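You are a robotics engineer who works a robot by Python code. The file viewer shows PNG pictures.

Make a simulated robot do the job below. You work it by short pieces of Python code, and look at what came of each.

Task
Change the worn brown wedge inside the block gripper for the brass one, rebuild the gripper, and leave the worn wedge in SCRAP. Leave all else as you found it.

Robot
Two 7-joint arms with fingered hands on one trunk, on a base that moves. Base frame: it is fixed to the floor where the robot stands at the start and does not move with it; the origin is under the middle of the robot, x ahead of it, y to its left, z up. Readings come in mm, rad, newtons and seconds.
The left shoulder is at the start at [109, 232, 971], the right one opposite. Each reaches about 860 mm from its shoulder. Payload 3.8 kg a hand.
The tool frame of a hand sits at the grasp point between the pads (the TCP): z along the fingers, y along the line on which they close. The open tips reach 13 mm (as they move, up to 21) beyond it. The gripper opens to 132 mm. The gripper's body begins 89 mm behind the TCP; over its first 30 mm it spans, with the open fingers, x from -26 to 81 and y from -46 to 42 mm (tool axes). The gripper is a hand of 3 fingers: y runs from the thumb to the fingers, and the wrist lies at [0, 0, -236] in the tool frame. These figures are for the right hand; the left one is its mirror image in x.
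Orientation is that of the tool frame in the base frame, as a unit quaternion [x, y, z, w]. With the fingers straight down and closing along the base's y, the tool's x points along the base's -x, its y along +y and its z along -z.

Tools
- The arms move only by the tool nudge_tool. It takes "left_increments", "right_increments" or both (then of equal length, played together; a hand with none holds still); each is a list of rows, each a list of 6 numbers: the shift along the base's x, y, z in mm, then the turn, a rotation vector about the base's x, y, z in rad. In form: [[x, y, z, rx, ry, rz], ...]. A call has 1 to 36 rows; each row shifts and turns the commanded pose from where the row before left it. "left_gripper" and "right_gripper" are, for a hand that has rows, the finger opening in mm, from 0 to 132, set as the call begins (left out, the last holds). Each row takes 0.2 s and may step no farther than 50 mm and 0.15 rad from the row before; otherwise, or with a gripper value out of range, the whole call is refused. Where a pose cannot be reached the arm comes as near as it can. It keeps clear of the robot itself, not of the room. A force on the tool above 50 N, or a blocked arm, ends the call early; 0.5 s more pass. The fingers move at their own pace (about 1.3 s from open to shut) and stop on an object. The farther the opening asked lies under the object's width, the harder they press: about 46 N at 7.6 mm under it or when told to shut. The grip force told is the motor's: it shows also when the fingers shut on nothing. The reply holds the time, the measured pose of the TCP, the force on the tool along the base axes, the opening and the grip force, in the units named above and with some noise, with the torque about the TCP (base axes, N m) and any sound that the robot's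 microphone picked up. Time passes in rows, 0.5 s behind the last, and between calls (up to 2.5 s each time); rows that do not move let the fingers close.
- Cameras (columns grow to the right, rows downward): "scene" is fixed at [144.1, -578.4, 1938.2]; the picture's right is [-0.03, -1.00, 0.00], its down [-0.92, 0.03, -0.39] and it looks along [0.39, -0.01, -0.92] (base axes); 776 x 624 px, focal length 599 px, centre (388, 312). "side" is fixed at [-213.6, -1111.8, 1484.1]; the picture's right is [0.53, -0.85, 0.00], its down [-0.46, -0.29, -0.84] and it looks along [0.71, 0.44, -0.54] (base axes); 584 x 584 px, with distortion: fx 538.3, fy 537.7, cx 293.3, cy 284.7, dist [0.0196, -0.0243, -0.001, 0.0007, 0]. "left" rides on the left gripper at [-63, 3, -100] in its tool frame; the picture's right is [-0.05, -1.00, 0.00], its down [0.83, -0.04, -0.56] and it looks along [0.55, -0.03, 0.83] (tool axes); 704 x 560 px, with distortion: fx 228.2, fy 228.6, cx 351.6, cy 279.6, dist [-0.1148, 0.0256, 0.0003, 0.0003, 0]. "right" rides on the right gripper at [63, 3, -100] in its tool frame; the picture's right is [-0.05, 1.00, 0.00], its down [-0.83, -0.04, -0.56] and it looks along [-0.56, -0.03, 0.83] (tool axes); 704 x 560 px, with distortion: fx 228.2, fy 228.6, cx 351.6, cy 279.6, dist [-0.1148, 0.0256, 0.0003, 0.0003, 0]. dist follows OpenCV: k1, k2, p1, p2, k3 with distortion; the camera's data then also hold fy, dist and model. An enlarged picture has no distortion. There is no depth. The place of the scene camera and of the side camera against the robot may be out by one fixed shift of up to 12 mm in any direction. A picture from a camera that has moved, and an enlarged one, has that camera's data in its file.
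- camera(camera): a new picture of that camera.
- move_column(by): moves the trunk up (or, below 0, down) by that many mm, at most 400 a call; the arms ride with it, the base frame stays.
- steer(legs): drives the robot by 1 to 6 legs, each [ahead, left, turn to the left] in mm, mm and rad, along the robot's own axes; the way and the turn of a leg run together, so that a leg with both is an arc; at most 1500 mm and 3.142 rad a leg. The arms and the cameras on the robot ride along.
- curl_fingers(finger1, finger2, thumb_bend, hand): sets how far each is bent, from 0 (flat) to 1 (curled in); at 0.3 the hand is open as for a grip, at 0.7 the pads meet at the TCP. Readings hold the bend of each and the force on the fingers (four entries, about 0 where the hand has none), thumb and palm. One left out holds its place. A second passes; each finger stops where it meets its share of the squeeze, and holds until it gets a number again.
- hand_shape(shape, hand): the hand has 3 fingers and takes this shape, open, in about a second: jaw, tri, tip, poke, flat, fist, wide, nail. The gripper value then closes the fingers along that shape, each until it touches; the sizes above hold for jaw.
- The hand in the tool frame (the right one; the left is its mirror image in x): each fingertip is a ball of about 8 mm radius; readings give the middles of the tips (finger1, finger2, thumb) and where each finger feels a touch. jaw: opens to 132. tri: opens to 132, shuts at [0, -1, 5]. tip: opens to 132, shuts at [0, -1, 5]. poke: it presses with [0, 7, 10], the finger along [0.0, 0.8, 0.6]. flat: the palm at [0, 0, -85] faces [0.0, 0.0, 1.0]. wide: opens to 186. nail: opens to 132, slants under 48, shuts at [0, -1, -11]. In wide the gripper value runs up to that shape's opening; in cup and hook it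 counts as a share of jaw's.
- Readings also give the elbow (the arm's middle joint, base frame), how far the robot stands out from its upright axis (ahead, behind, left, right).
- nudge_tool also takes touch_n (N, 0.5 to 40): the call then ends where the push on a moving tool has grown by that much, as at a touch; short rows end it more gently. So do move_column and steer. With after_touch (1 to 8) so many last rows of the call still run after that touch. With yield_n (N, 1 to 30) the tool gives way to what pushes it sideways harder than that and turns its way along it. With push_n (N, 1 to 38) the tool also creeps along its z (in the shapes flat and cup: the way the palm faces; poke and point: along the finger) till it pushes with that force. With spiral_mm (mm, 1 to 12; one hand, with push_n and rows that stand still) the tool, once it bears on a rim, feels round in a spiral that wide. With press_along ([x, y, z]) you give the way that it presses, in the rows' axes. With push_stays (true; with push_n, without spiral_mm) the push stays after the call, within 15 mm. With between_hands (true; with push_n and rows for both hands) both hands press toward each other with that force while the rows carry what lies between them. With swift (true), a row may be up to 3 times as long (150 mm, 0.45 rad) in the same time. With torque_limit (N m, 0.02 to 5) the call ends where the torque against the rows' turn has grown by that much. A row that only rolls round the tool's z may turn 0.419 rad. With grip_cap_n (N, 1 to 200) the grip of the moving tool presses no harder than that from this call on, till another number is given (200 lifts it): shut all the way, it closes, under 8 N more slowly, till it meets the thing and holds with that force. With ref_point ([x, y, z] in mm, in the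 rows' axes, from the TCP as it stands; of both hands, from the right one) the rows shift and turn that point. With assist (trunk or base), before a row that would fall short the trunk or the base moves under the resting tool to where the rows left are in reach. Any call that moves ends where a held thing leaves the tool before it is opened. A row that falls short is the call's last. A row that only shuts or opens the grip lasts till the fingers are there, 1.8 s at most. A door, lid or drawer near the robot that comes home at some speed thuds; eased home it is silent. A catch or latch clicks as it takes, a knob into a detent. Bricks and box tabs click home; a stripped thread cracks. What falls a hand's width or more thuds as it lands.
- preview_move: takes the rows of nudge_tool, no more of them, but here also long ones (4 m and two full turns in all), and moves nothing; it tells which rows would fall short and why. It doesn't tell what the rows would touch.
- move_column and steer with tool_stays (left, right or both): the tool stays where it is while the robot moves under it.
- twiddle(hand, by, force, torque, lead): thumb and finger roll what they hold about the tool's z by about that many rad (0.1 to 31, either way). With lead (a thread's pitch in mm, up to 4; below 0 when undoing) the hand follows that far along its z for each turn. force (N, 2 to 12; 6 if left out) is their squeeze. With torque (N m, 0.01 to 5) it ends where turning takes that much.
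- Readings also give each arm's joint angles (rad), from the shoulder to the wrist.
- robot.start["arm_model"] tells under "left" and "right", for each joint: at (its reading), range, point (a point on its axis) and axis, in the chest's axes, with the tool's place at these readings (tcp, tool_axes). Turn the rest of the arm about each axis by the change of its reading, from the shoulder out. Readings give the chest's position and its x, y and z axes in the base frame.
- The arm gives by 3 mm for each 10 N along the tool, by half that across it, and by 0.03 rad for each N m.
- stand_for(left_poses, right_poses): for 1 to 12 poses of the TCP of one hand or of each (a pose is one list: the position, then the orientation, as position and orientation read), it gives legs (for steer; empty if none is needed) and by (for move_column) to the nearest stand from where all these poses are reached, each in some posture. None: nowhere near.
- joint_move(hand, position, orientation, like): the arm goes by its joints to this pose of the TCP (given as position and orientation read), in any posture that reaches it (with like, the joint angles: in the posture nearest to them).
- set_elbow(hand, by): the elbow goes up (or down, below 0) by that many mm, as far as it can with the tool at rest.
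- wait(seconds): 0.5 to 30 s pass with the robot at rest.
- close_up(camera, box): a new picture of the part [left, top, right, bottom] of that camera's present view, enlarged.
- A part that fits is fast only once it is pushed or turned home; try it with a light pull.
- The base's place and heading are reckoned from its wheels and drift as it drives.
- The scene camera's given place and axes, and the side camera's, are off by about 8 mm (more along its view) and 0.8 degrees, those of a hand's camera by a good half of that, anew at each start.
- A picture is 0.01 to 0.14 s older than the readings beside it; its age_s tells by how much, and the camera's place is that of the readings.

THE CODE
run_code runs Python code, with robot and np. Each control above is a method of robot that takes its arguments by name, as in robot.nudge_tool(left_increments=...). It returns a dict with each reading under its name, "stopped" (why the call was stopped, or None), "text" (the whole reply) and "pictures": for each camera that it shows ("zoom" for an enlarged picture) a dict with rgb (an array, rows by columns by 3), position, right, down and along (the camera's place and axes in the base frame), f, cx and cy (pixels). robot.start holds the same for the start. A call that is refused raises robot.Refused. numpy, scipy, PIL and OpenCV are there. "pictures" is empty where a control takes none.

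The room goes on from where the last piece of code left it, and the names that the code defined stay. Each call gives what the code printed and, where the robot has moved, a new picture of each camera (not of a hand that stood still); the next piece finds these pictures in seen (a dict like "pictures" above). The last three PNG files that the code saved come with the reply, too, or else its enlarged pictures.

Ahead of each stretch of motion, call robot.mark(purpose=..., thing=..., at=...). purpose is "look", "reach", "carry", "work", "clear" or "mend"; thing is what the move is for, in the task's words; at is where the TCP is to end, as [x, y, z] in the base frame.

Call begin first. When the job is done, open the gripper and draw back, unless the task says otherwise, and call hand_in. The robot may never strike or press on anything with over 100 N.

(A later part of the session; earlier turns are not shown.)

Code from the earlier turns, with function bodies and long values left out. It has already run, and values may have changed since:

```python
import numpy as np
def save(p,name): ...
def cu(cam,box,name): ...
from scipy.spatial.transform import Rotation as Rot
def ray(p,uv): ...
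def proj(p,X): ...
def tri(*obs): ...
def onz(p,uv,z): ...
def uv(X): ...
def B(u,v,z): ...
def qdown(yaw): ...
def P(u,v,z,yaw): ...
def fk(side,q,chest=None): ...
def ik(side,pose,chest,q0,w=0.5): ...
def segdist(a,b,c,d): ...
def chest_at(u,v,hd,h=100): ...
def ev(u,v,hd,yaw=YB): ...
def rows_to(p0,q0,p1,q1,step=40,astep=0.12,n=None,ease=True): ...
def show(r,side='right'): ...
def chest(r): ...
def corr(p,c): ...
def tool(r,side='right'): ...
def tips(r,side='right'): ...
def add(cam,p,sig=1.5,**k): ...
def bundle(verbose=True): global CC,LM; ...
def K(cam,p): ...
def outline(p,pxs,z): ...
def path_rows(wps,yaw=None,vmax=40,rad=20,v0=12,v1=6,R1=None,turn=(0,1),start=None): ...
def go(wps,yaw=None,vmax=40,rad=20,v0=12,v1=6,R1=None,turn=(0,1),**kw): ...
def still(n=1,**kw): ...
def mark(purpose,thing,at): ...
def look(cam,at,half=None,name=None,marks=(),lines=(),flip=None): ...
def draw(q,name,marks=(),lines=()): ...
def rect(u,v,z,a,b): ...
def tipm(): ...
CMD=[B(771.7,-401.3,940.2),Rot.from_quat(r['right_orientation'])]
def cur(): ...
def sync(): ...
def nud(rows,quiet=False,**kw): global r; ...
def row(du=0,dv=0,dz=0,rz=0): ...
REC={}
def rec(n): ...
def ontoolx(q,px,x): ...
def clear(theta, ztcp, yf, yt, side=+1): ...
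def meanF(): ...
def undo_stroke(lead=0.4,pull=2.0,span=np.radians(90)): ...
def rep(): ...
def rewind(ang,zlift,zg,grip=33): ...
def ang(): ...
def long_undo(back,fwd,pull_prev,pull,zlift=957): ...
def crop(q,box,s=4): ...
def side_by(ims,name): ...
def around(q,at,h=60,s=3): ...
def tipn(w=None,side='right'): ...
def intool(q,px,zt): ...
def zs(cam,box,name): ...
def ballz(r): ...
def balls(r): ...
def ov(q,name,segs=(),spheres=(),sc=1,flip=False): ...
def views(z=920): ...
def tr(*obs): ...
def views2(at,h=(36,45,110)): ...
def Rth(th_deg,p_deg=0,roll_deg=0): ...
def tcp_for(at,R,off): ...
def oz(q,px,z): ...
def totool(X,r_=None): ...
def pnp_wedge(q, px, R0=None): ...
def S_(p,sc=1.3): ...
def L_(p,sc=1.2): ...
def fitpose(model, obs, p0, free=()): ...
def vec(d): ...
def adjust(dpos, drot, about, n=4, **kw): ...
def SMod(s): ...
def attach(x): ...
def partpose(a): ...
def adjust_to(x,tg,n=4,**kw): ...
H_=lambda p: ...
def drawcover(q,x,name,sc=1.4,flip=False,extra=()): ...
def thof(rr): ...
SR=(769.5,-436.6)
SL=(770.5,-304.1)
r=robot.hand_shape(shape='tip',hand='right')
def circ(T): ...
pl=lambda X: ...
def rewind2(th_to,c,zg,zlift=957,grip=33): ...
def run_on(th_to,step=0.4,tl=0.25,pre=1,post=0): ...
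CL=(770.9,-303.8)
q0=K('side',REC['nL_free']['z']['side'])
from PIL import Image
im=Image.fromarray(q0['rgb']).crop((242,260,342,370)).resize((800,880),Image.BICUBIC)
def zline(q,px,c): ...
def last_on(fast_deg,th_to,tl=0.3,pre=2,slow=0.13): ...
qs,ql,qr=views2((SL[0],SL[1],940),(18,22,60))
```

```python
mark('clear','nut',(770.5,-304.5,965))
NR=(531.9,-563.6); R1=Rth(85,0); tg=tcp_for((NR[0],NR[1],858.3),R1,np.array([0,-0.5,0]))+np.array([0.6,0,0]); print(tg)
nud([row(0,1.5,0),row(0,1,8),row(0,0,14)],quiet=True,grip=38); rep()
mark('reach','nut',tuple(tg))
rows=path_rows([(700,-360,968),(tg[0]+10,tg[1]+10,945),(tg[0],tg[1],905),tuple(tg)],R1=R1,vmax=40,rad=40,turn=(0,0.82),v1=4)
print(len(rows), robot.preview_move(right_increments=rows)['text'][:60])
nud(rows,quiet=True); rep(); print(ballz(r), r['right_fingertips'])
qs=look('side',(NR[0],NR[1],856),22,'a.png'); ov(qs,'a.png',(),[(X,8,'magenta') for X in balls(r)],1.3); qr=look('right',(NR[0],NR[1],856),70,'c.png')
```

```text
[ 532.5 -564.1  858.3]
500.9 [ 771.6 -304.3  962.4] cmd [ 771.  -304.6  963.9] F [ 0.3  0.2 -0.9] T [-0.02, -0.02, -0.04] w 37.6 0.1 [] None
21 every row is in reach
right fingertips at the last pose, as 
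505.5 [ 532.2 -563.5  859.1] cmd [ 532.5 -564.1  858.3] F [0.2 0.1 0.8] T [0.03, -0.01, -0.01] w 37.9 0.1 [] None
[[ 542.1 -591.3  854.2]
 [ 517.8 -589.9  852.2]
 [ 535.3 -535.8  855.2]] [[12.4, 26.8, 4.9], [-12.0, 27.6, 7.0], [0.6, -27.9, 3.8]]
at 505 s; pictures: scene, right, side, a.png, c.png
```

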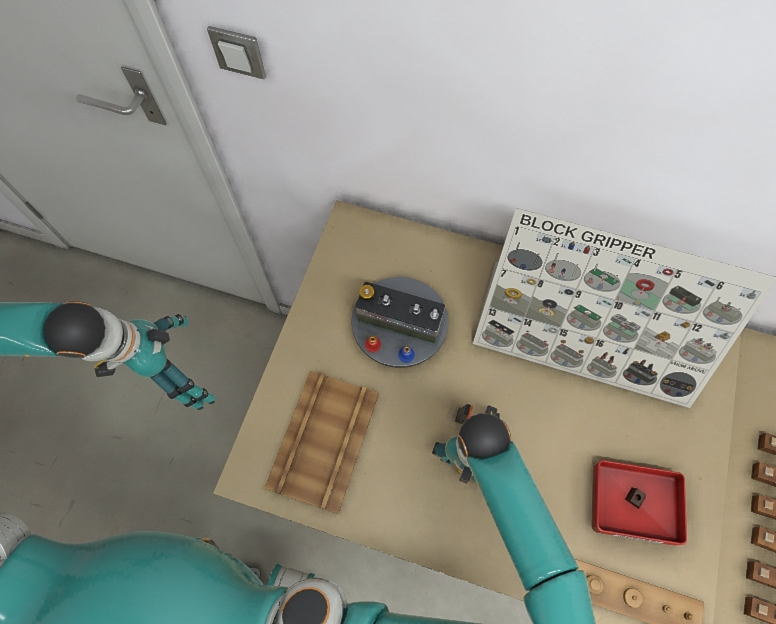

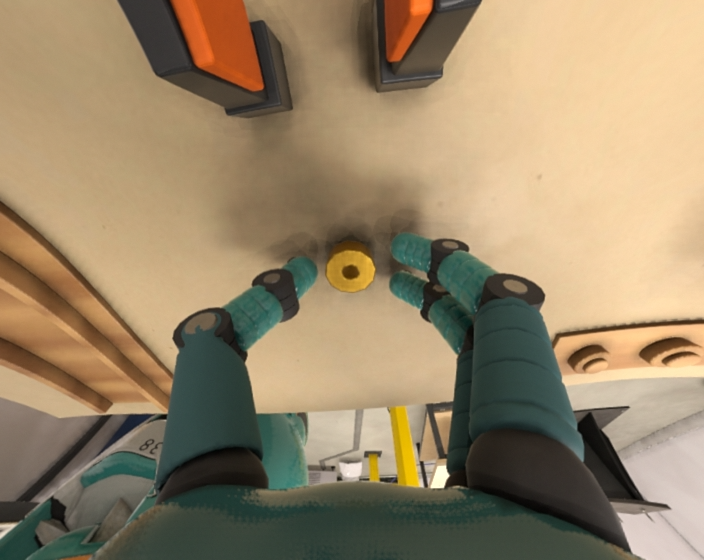

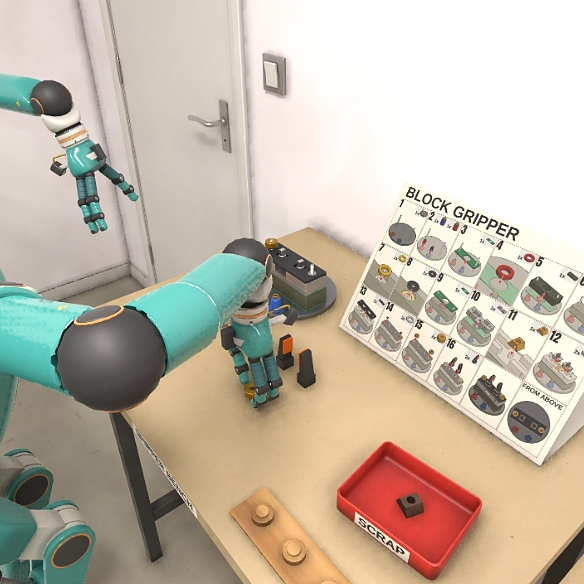

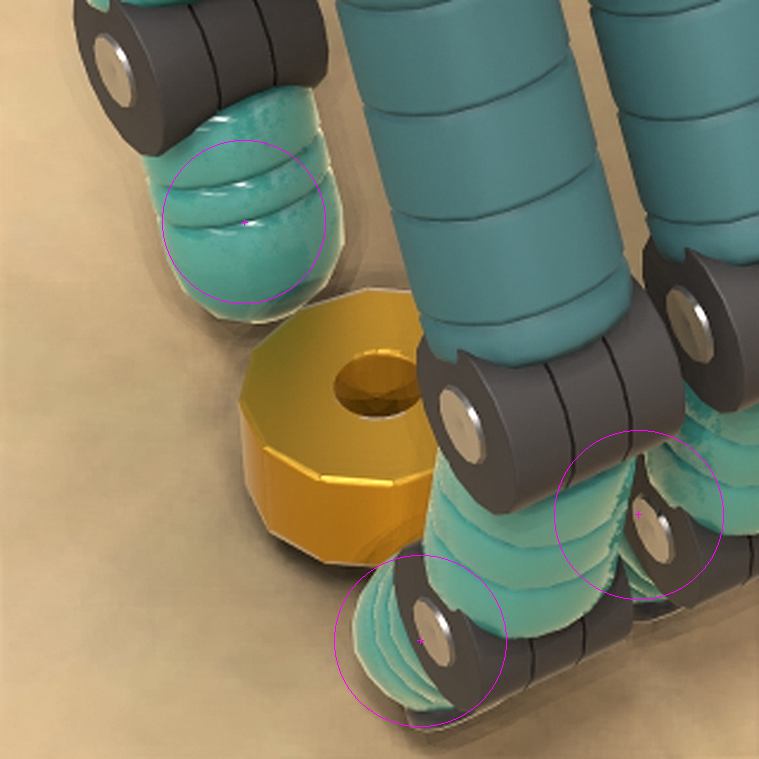

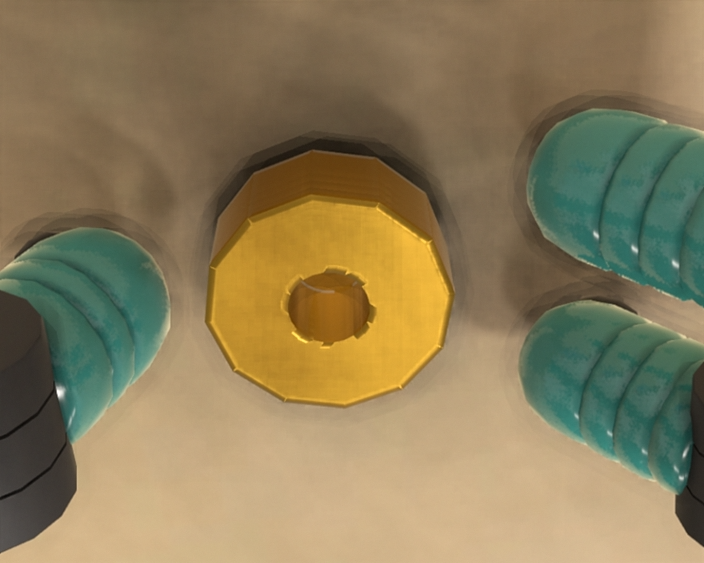

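```python
mark('work','nut',(532.4,-563.1,857.6))
nud([row(0,1.0,-0.8)]+[row()]*4,quiet=True,grip=0,grip_cap_n=20); rep(); print(r['right_fingertips'],r['right_finger forces'],circ(np.array(r['right_fingertips'])[:,:2]))
qr=look('right',(NR[0],NR[1],856),70,'c.png')
```

```text
506.9 [ 532.1 -562.9  856.7] cmd [ 532.5 -563.1  857.5] F [-0.1 -0.   0.1] T [-0.02, 0.03, 0.0] w 18.8 11.8 [] None
[[12.5, 17.1, 4.7], [-11.4, 17.6, 5.0], [-0.3, -16.8, 3.2]] [4.1, 4.9, 0.1, 0.0, 9.0, 0.0] (array([0.2, 2.4]), np.float64(19.171460627334255))
at 507 s; pictures: scene, right, side, c.png
```

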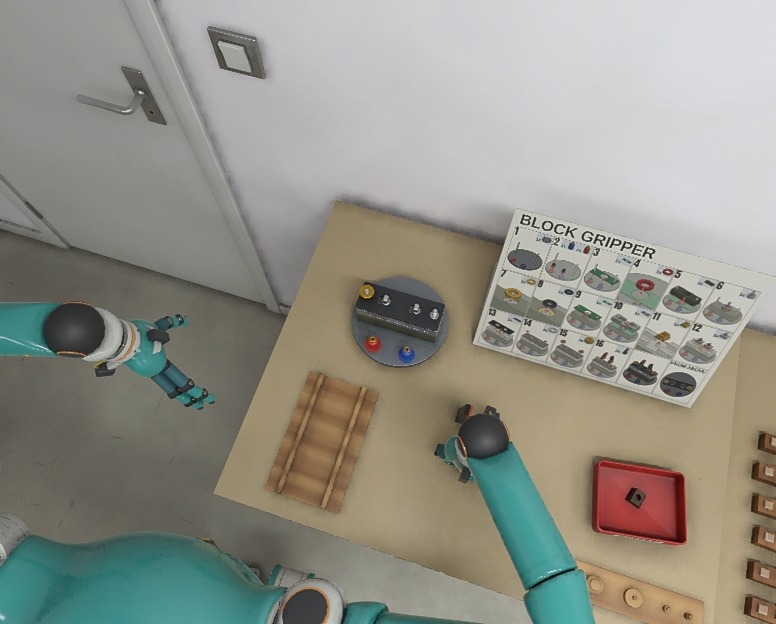

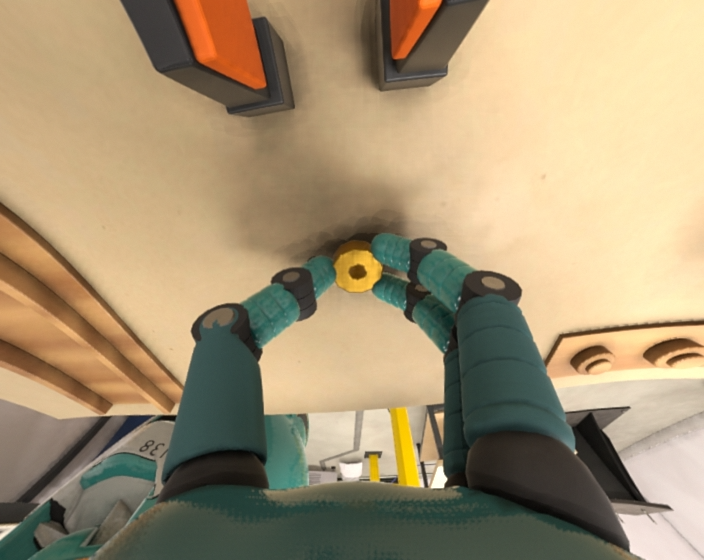

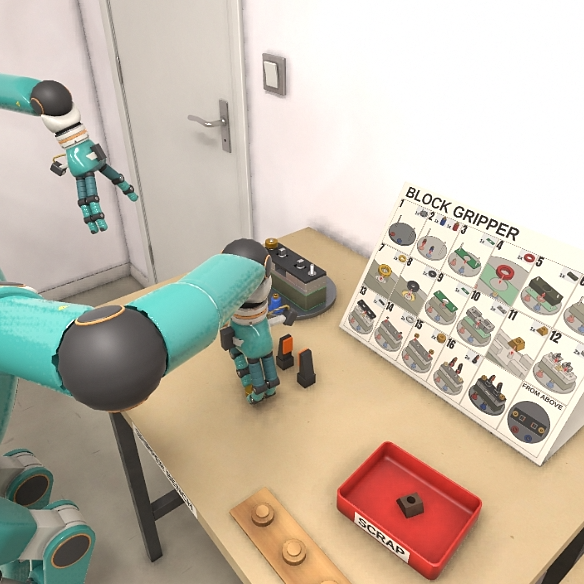

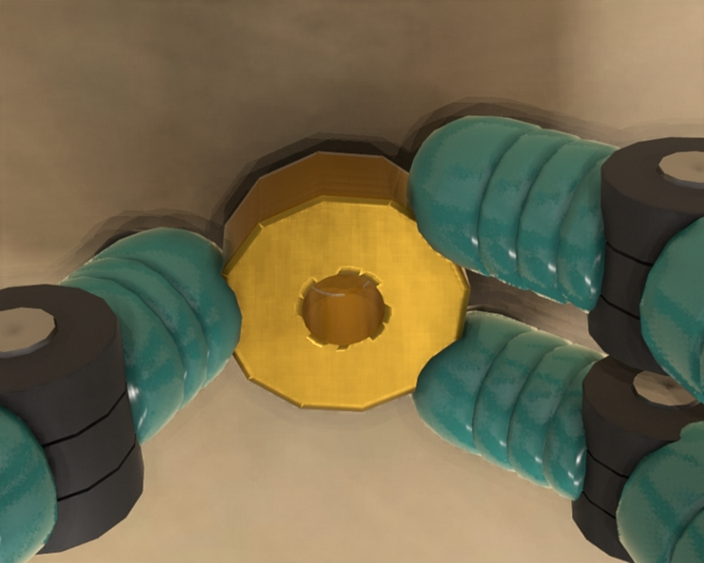

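```python
off=np.array([0.2,2.2,0]); R1=Rth(198,0)
tg=tcp_for((SR[0]+0.6,SR[1],967),R1,off); print(tg)
mark('carry','nut',(tg[0],tg[1],948))
p=uv(CMD[0])
rows=[row(0,0,5),row(0,0,10)]+path_rows([(p[0],p[1]+5,950),(660,-480,980),(tg[0],tg[1],980),tuple(tg)],R1=R1,vmax=36,rad=35,v0=12,v1=4,turn=(0.02,0.93),start=(CMD[0]+[0,0,15],CMD[1]))+[row()]
pv=robot.preview_move(right_increments=rows)['text']; print(len(rows), pv[:200])
if pv.startswith('every'):
    nud(rows,quiet=True); rep(); print(r['right_fingertips'],r['right_finger forces'],r['right_joint angles'],circ(np.array(r['right_fingertips'])[:,:2]))
    qs,ql,qr=views2((SR[0],SR[1],953),(18,20,60))
```

```text
[ 768.1 -437.5  967. ]
21 every row is in reach
right fingertips at the last pose, as now bent (base frame): [[599.0, -654.0, 962.0], [598.0, -678.0, 962.0], [564.0, -665.0, 964.0]]
511.3 [ 767.7 -436.5  966.3] cmd [ 768.1 -437.5  967. ] F [ 0.2  0.6 -0.1] T [-0.02, -0.02, -0.01] w 17.9 14.3 [] None
[[12.2, 16.3, 3.8], [-11.9, 16.5, 5.1], [0.2, -15.2, 4.0]] [6.6, 7.1, 0.0, 0.0, 12.4, 0.0] [2.049, 1.169, -1.14, 1.134, -1.513, 1.847, -2.889] (array([0. , 2.9]), np.float64(18.098174827795813))
at 511 s; pictures: scene, right, side, a.png, b.png, c.png
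```

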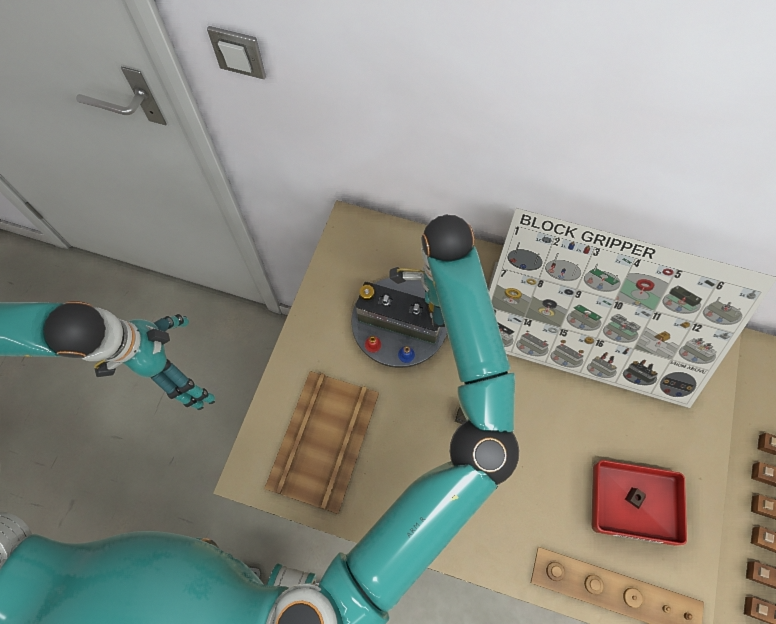

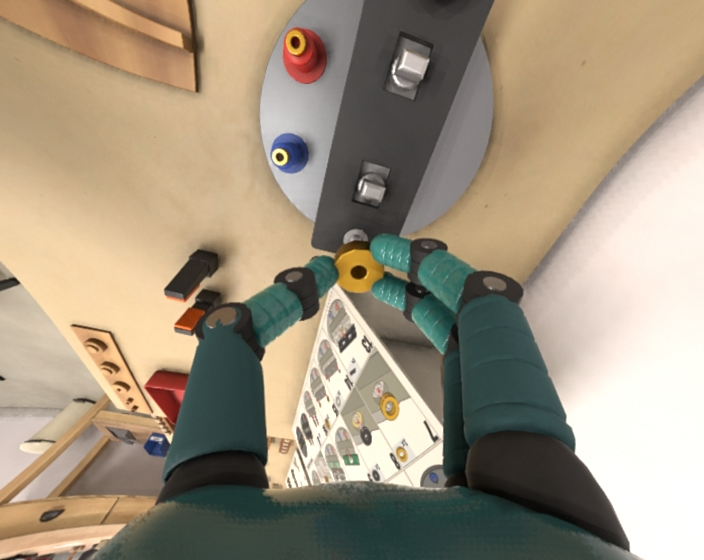

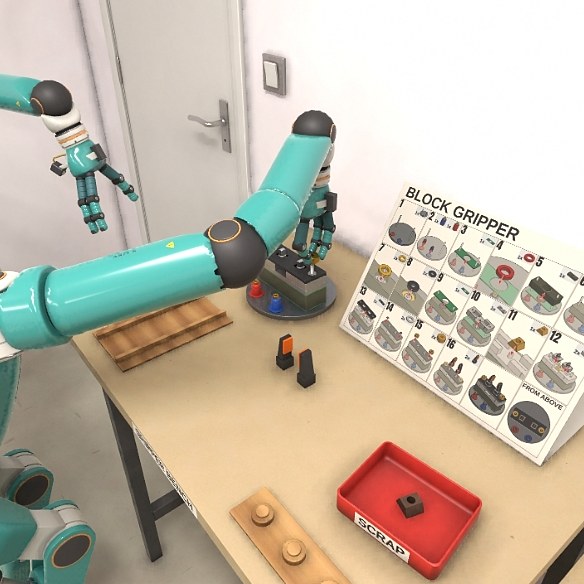

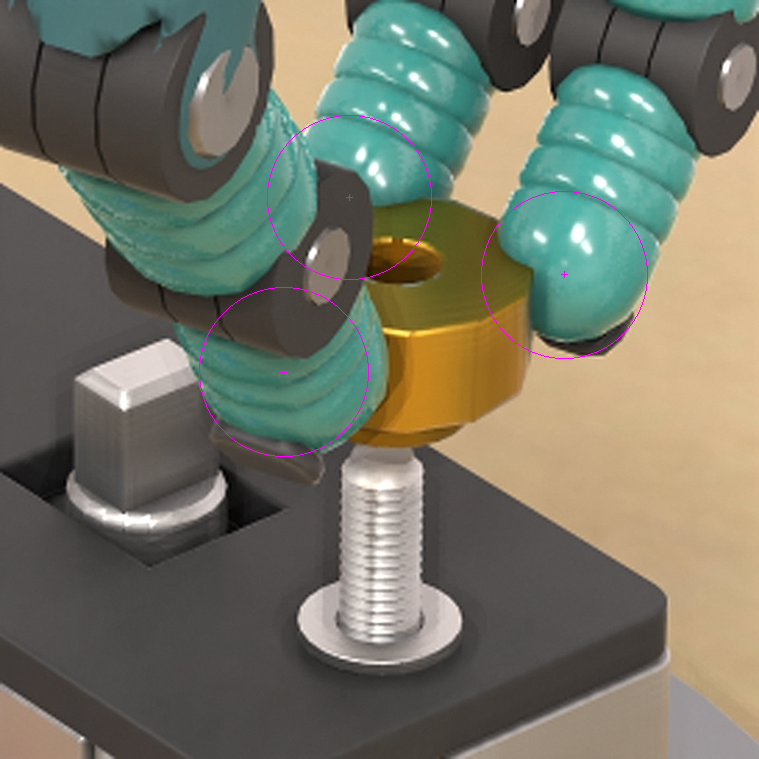

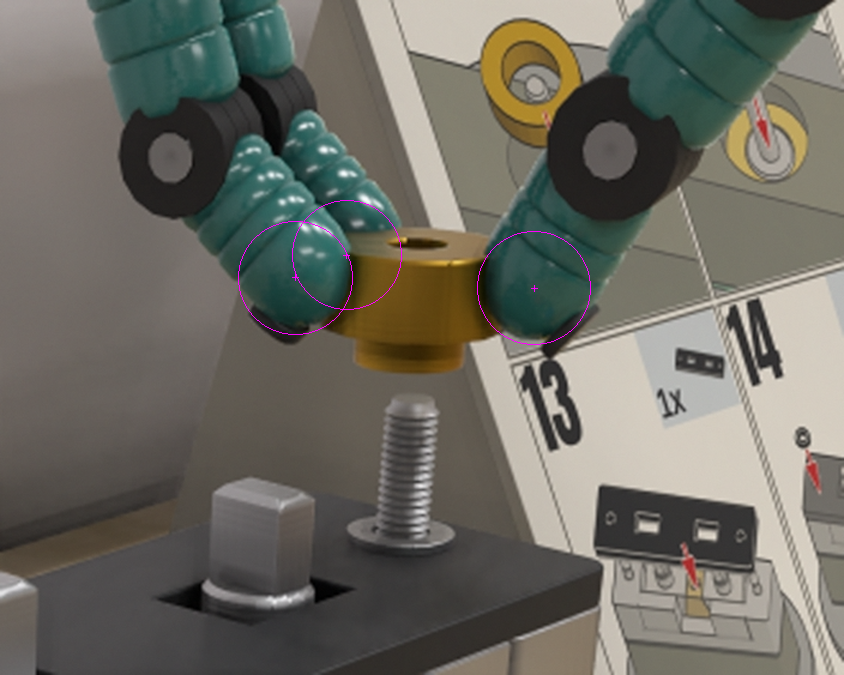

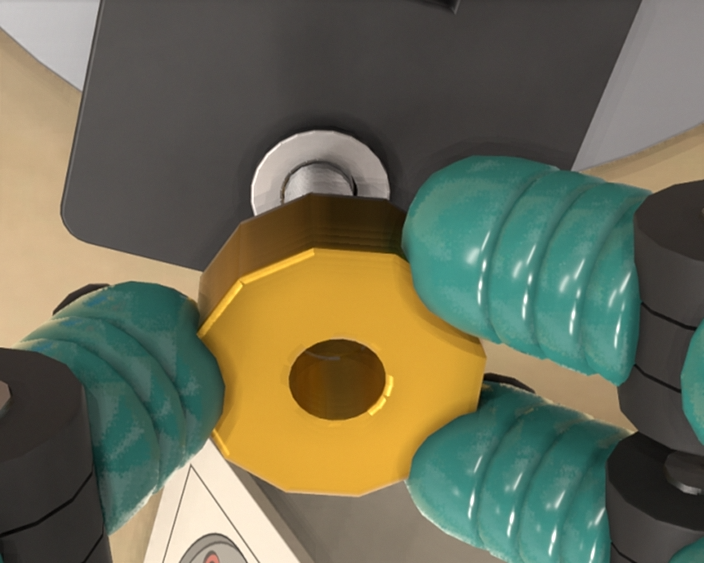

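```python
print('nut top',tr((qs,S_((397,260))),(ql,L_((418,243)))))
print('stud top',tr((qs,S_((382,452))),(ql,L_((413,400)))))
print('washer',tr((qs,S_((380.5,622))),(ql,L_((401,532)))))
print('boss',tr((qs,S_((389,402))),(ql,L_((408.5,364)))))
print('hand: stud axis',[np.round(np.array(proj(qr,B(*oz(qr,(320,185),924.8)[:2],z))),1) for z in (924.8,944.6,966)])
```

```text
nut top (array([ 770.7, -436.9,  966.2]), [[-0.2, 0.7], [0.2, 0.5]])
stud top (array([ 769.2, -436.9,  945.1]), [[-0.8, 2.2], [0.8, 1.5]])
washer (array([ 769.3, -437.1,  926. ]), [[-0.4, 1.1], [0.4, 0.8]])
boss (array([ 770.3, -436.4,  950. ]), [[-0.9, 2.6], [0.9, 1.8]])
hand: stud axis [array([319.6, 185.1]), array([321.7, 262.2]), array([324.6, 369.9])]
at 511 s; pictures: none, as the robot has not moved
```

```python
nud([row(-1.3,-0.2,-1),row(0,0,-1.5),row(0,0,-2),row(0,0,-2),row(0,0,-2.5),row(0,0,-3),row(0,0,-3),row(0,0,-2),row(0,0,-2),row(0,0,-2)],quiet=True,touch_n=3); rep(); print(r['right_fingertips'],r['right_finger forces'],circ(np.array(r['right_fingertips'])[:,:2]))
qs,ql,qr=views2((SR[0],SR[1],940),(18,20,60))
```

```text
513.4 [ 766.7 -437.4  953.5] cmd [ 766.7 -437.4  953.5] F [ 3.3  0.9 -1.5] T [-0.01, -0.02, -0.05] w 16.4 18.3 [] stopped in row 8 (right hand): the force on the tool changed by as much as was asked; the commanded pose now lies on the row's line, as far along as the tool got
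[[12.4, 14.5, 3.9], [-12.2, 14.5, 4.6], [0.1, -14.0, 2.3]] [9.2, 10.1, 0.0, 0.1, 12.5, 0.0] (array([0.1, 2.9]), np.float64(16.90421052631579))
at 513 s; pictures: scene, right, side, a.png, b.png, c.png
```

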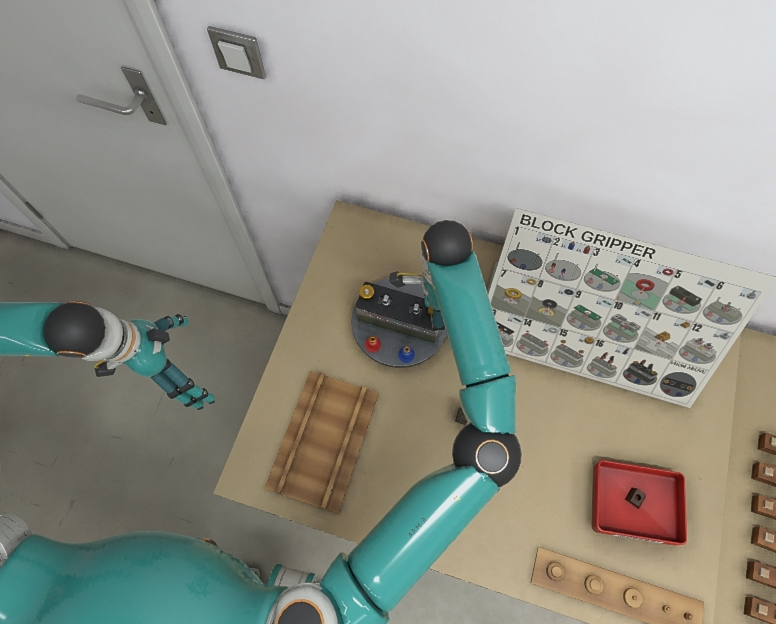

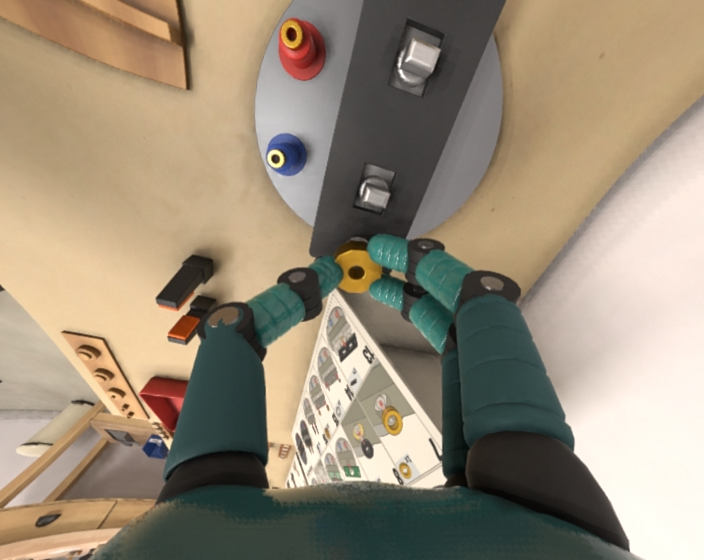

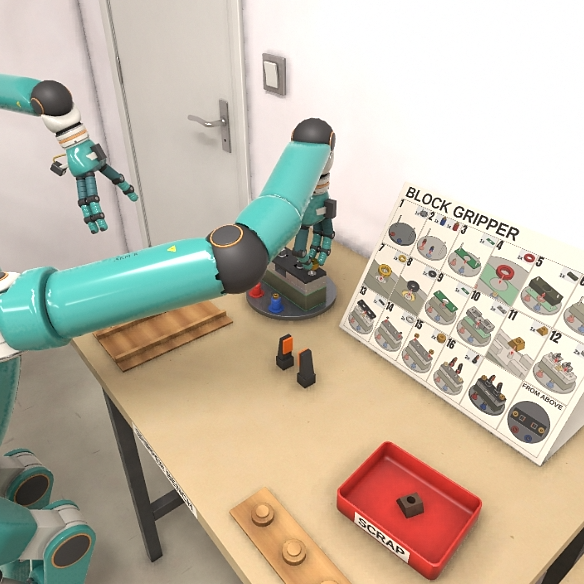

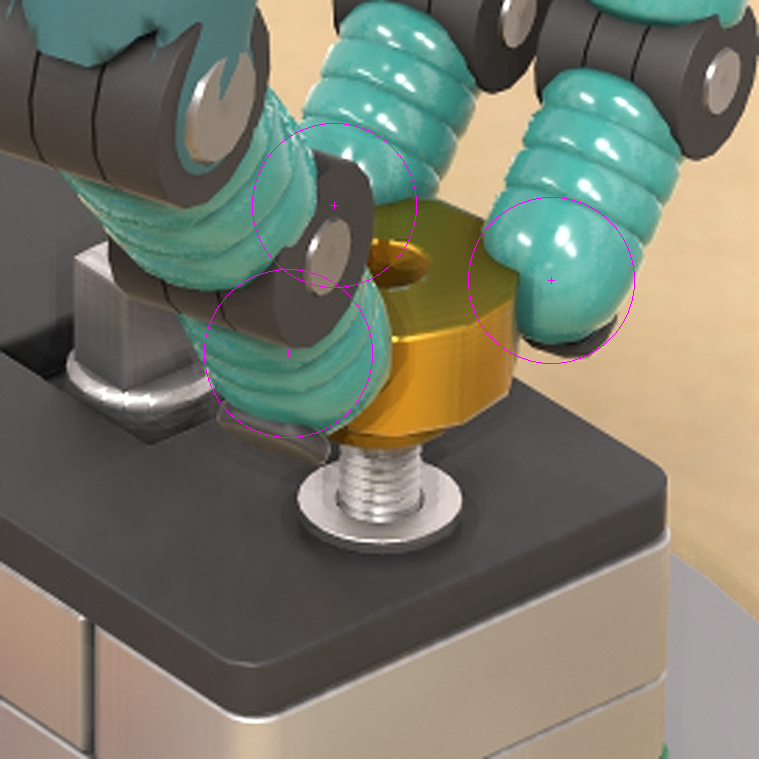

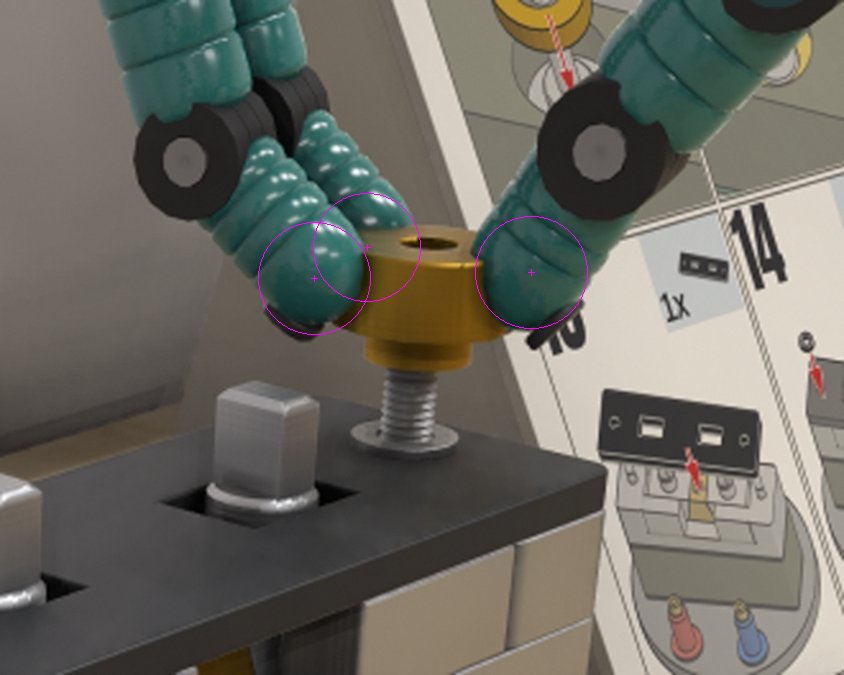

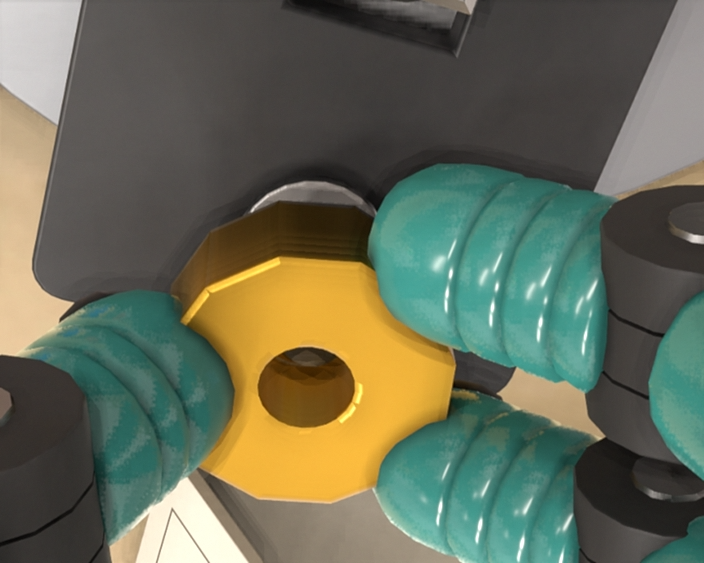

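```python
mark('work','nut',(769.5,-436.6,942.5))
Rn=Rot.from_quat(r['right_orientation']); ref=Rn.apply([0.1,2.1,0])
a=np.radians(ang()+27); n=int(np.ceil(a/0.147)); print(ang(),n)
nud([row(0.7,0.2,-2),row(0,0,-1.5),row()]+[row(0,0,0,-a/n)]*n,quiet=True,push_n=2.5,torque_limit=0.3,ref_point=[float(x) for x in ref]); rep(); print(ang(),r['right_fingertips'],r['right_finger forces'],circ(np.array(r['right_fingertips'])[:,:2]))
print([l for l in r['text'].split('\n') if not l.startswith(('left','right','time','trunk','robot','stands','chest'))])
qs,ql,qr=views2((SR[0],SR[1],940),(18,20,60)); print([np.round(np.array(proj(qs,B(*SR,z)))*1.3,1) for z in (941.35,943,944.6,946)])
```

```text
198.0656436070566 27
519.9 [ 770.  -436.8  946.5] cmd [ 770.  -436.8  946.5] F [-0.8  2.3  1.1] T [-0.01, -0.03, 0.02] w 15.7 19.9 [] None
-27.367458451631567 [[12.4, 14.5, 3.9], [-12.3, 13.1, 4.2], [0.4, -15.4, 3.9]] [9.5, 11.0, 0.0, 0.0, 13.3, 0.0] (array([0.7, 1.8]), np.float64(17.2292497469208))
['stops so far: 1']
[array([380.8, 365. ]), array([381.1, 350.4]), array([381.4, 336.2]), array([381.6, 323.8])]
at 520 s; pictures: scene, right, side, a.png, b.png, c.png
```

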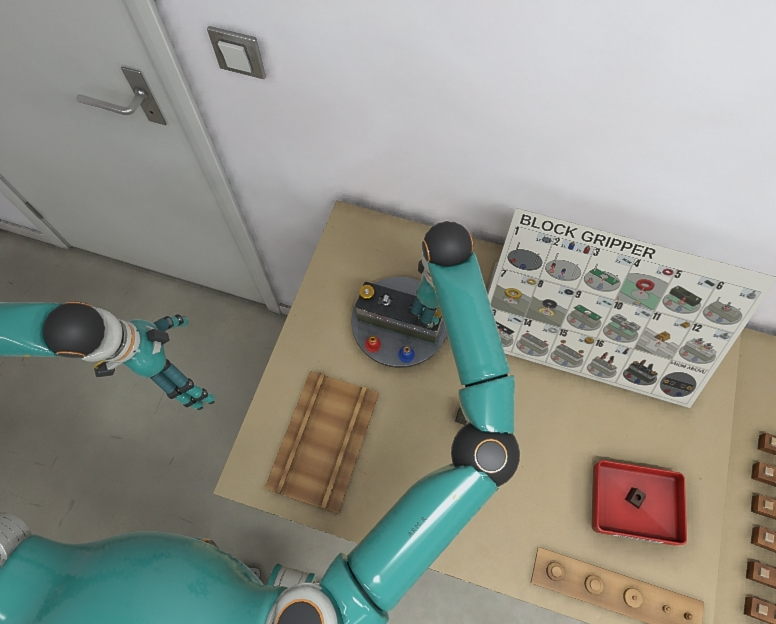

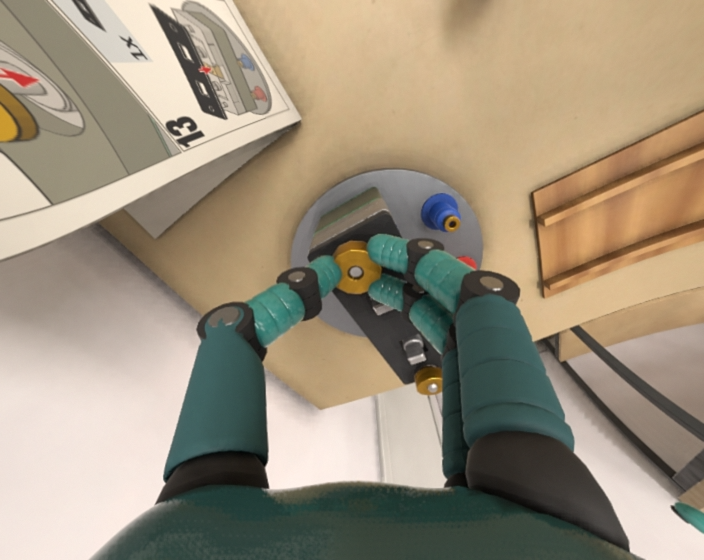

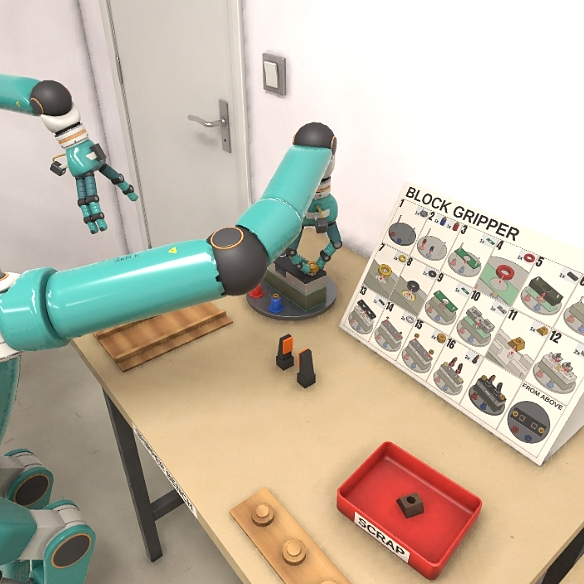

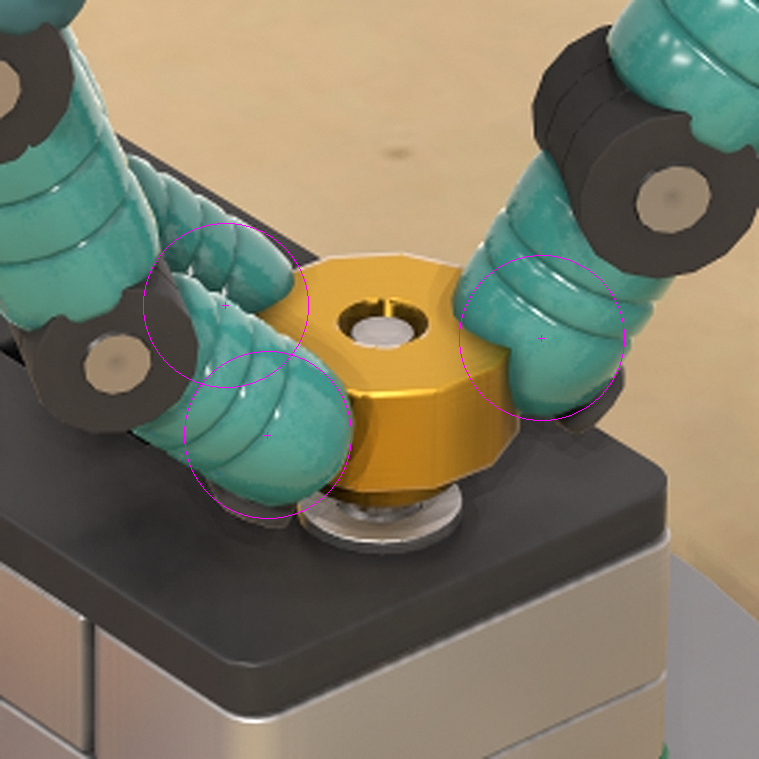

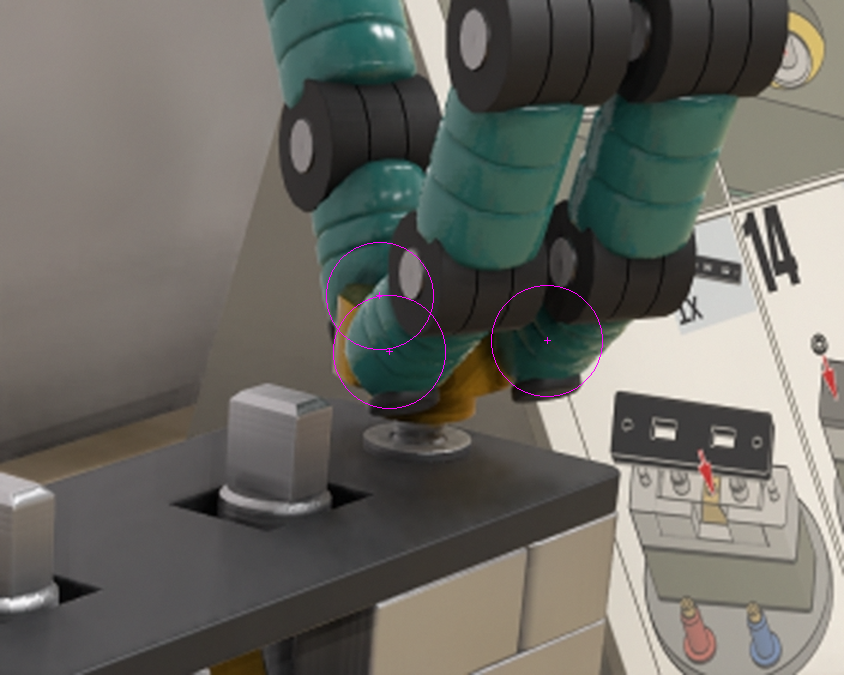

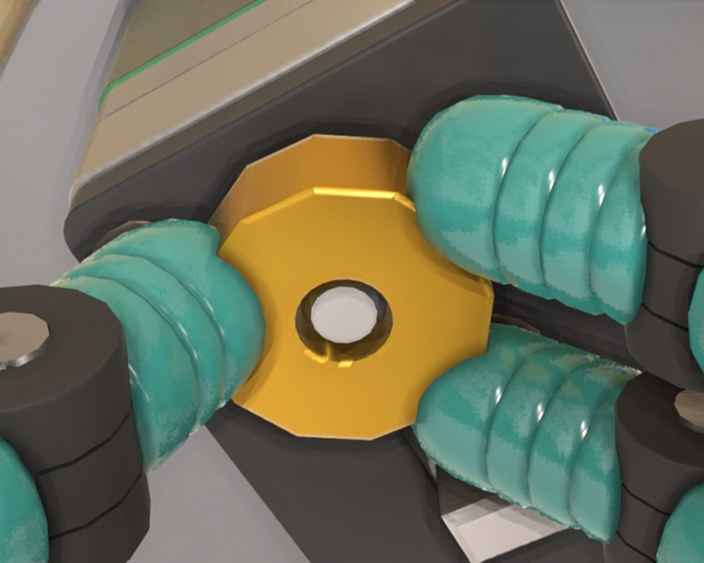

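```python
CR=(769.3,-436.0)
for zg in (947.8,947.0):
    rewind2(198,CR,zg)
    if r['stopped']: show(r); break
    run_on(-29,pre=2)
    if r['stopped']: break
qs,ql,qr=views2((SR[0],SR[1],940),(18,20,60)); print([np.round(np.array(proj(qs,B(*SR,z)))*1.3,1) for z in (941.35,943,944.6,946)])
```

```text
527.2 [ 770.  -436.   946.2] cmd [ 769.3 -436.   947. ] F [-1.6  0.9 -0.6] T [0.01, 0.05, 0.0] w 18.1 17.4 [] None
  th -29.0 [[11.5, 14.0, 5.6], [-11.9, 13.3, 5.1], [0.5, -18.9, 2.7]] [10.5, 10.9, 0.0, 0.1, 17.5, 0.0]
534.5 [ 769.6 -435.2  944.9] cmd [ 769.3 -436.   946.2] F [-3.5  0.6  0.5] T [0.02, 0.06, 0.04] w 15.9 19.8 [] None
  th -29.0 [[11.5, 13.7, 4.8], [-12.8, 12.9, 4.7], [-0.3, -17.4, 3.0]] [12.0, 11.5, 0.0, 0.1, 17.4, 0.0]
[array([380.8, 365. ]), array([381.1, 350.4]), array([381.4, 336.2]), array([381.6, 323.8])]
at 534 s; pictures: scene, side, a.png, b.png, c.png
```

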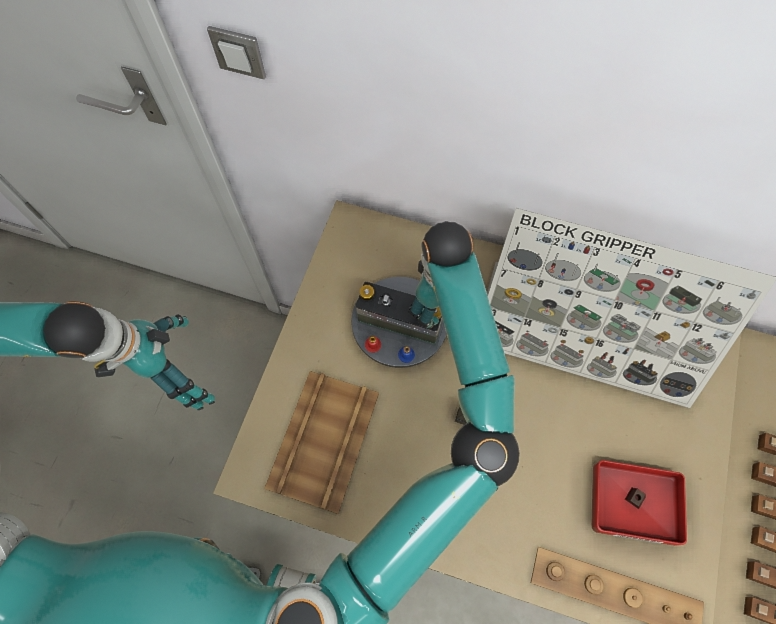

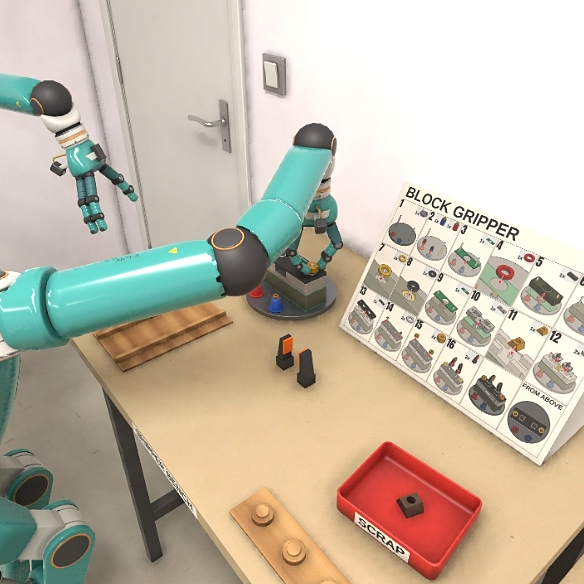

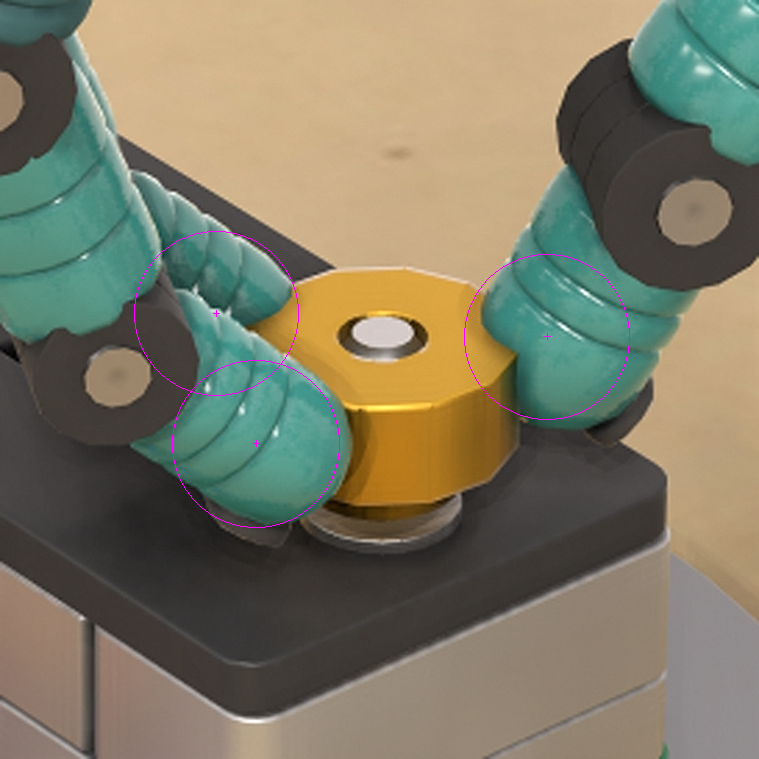

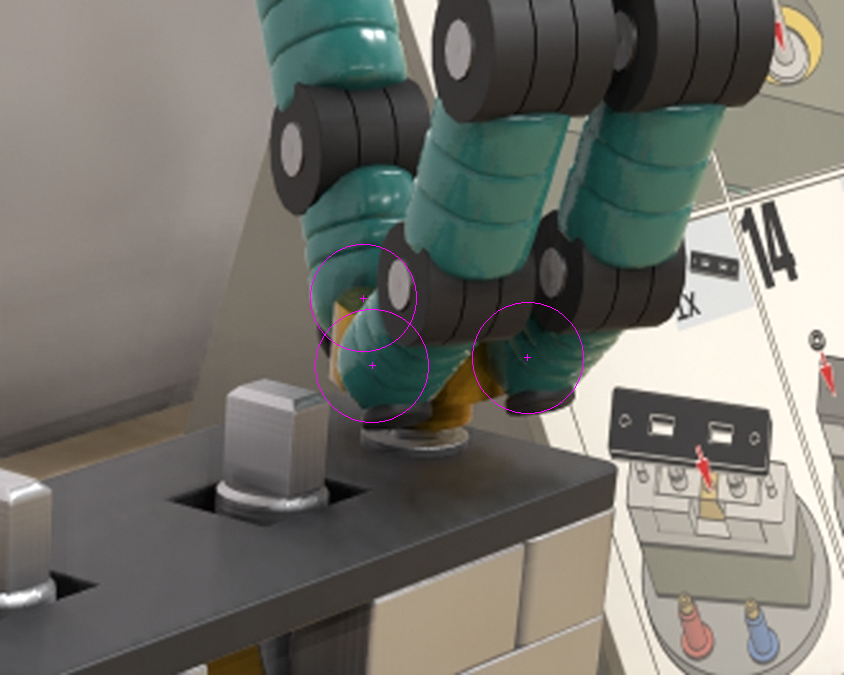

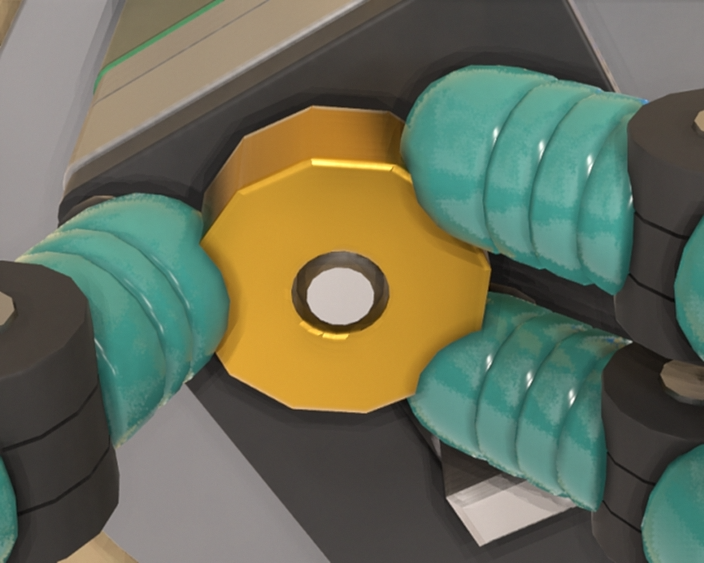

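```python
CR=(769.0,-435.9)
for zg in (946.2,945.4):
    rewind2(198,CR,zg)
    if r['stopped']: show(r); break
    run_on(-29,pre=2)
    if r['stopped']: break
qs=look('side',(SR[0],SR[1],940),18,'a.png'); ov(qs,'a.png',(),(),1.3); print([np.round(np.array(proj(qs,B(*SR,z)))*1.3,1) for z in (941.35,943,944.6,946)])
q0=K('side',REC['nR_free']['z']['side']); c0=np.array(proj(q0,B(*SR,941))); print(c0,q0['f'])
Image.fromarray(q0['rgb']).save('b.png')
```

```text
541.9 [ 768.9 -435.8  944.5] cmd [ 769.  -435.9  945.4] F [ 0.   0.  -0.1] T [-0.01, 0.01, 0.02] w 16.4 20.3 [] None
  th -29.0 [[11.9, 14.6, 4.8], [-12.0, 12.9, 5.0], [0.1, -18.1, 2.4]] [9.8, 9.9, 0.0, 0.0, 17.8, 0.0]
549.2 [ 770.3 -436.5  942.7] cmd [ 769.  -435.9  944.6] F [-2.5  0.6 -0.1] T [0.05, 0.02, 0.03] w 16.6 15.4 [] None
  th -29.0 [[12.3, 13.7, 4.9], [-12.0, 13.4, 5.1], [-0.4, -18.5, 3.2]] [10.7, 10.6, 0.0, 0.1, 16.3, 0.0]
[array([380.8, 365. ]), array([381.1, 350.4]), array([381.4, 336.2]), array([381.6, 323.8])]
[289.4 303.2] 3175.3
at 549 s; pictures: scene, side, a.png, b.png
```

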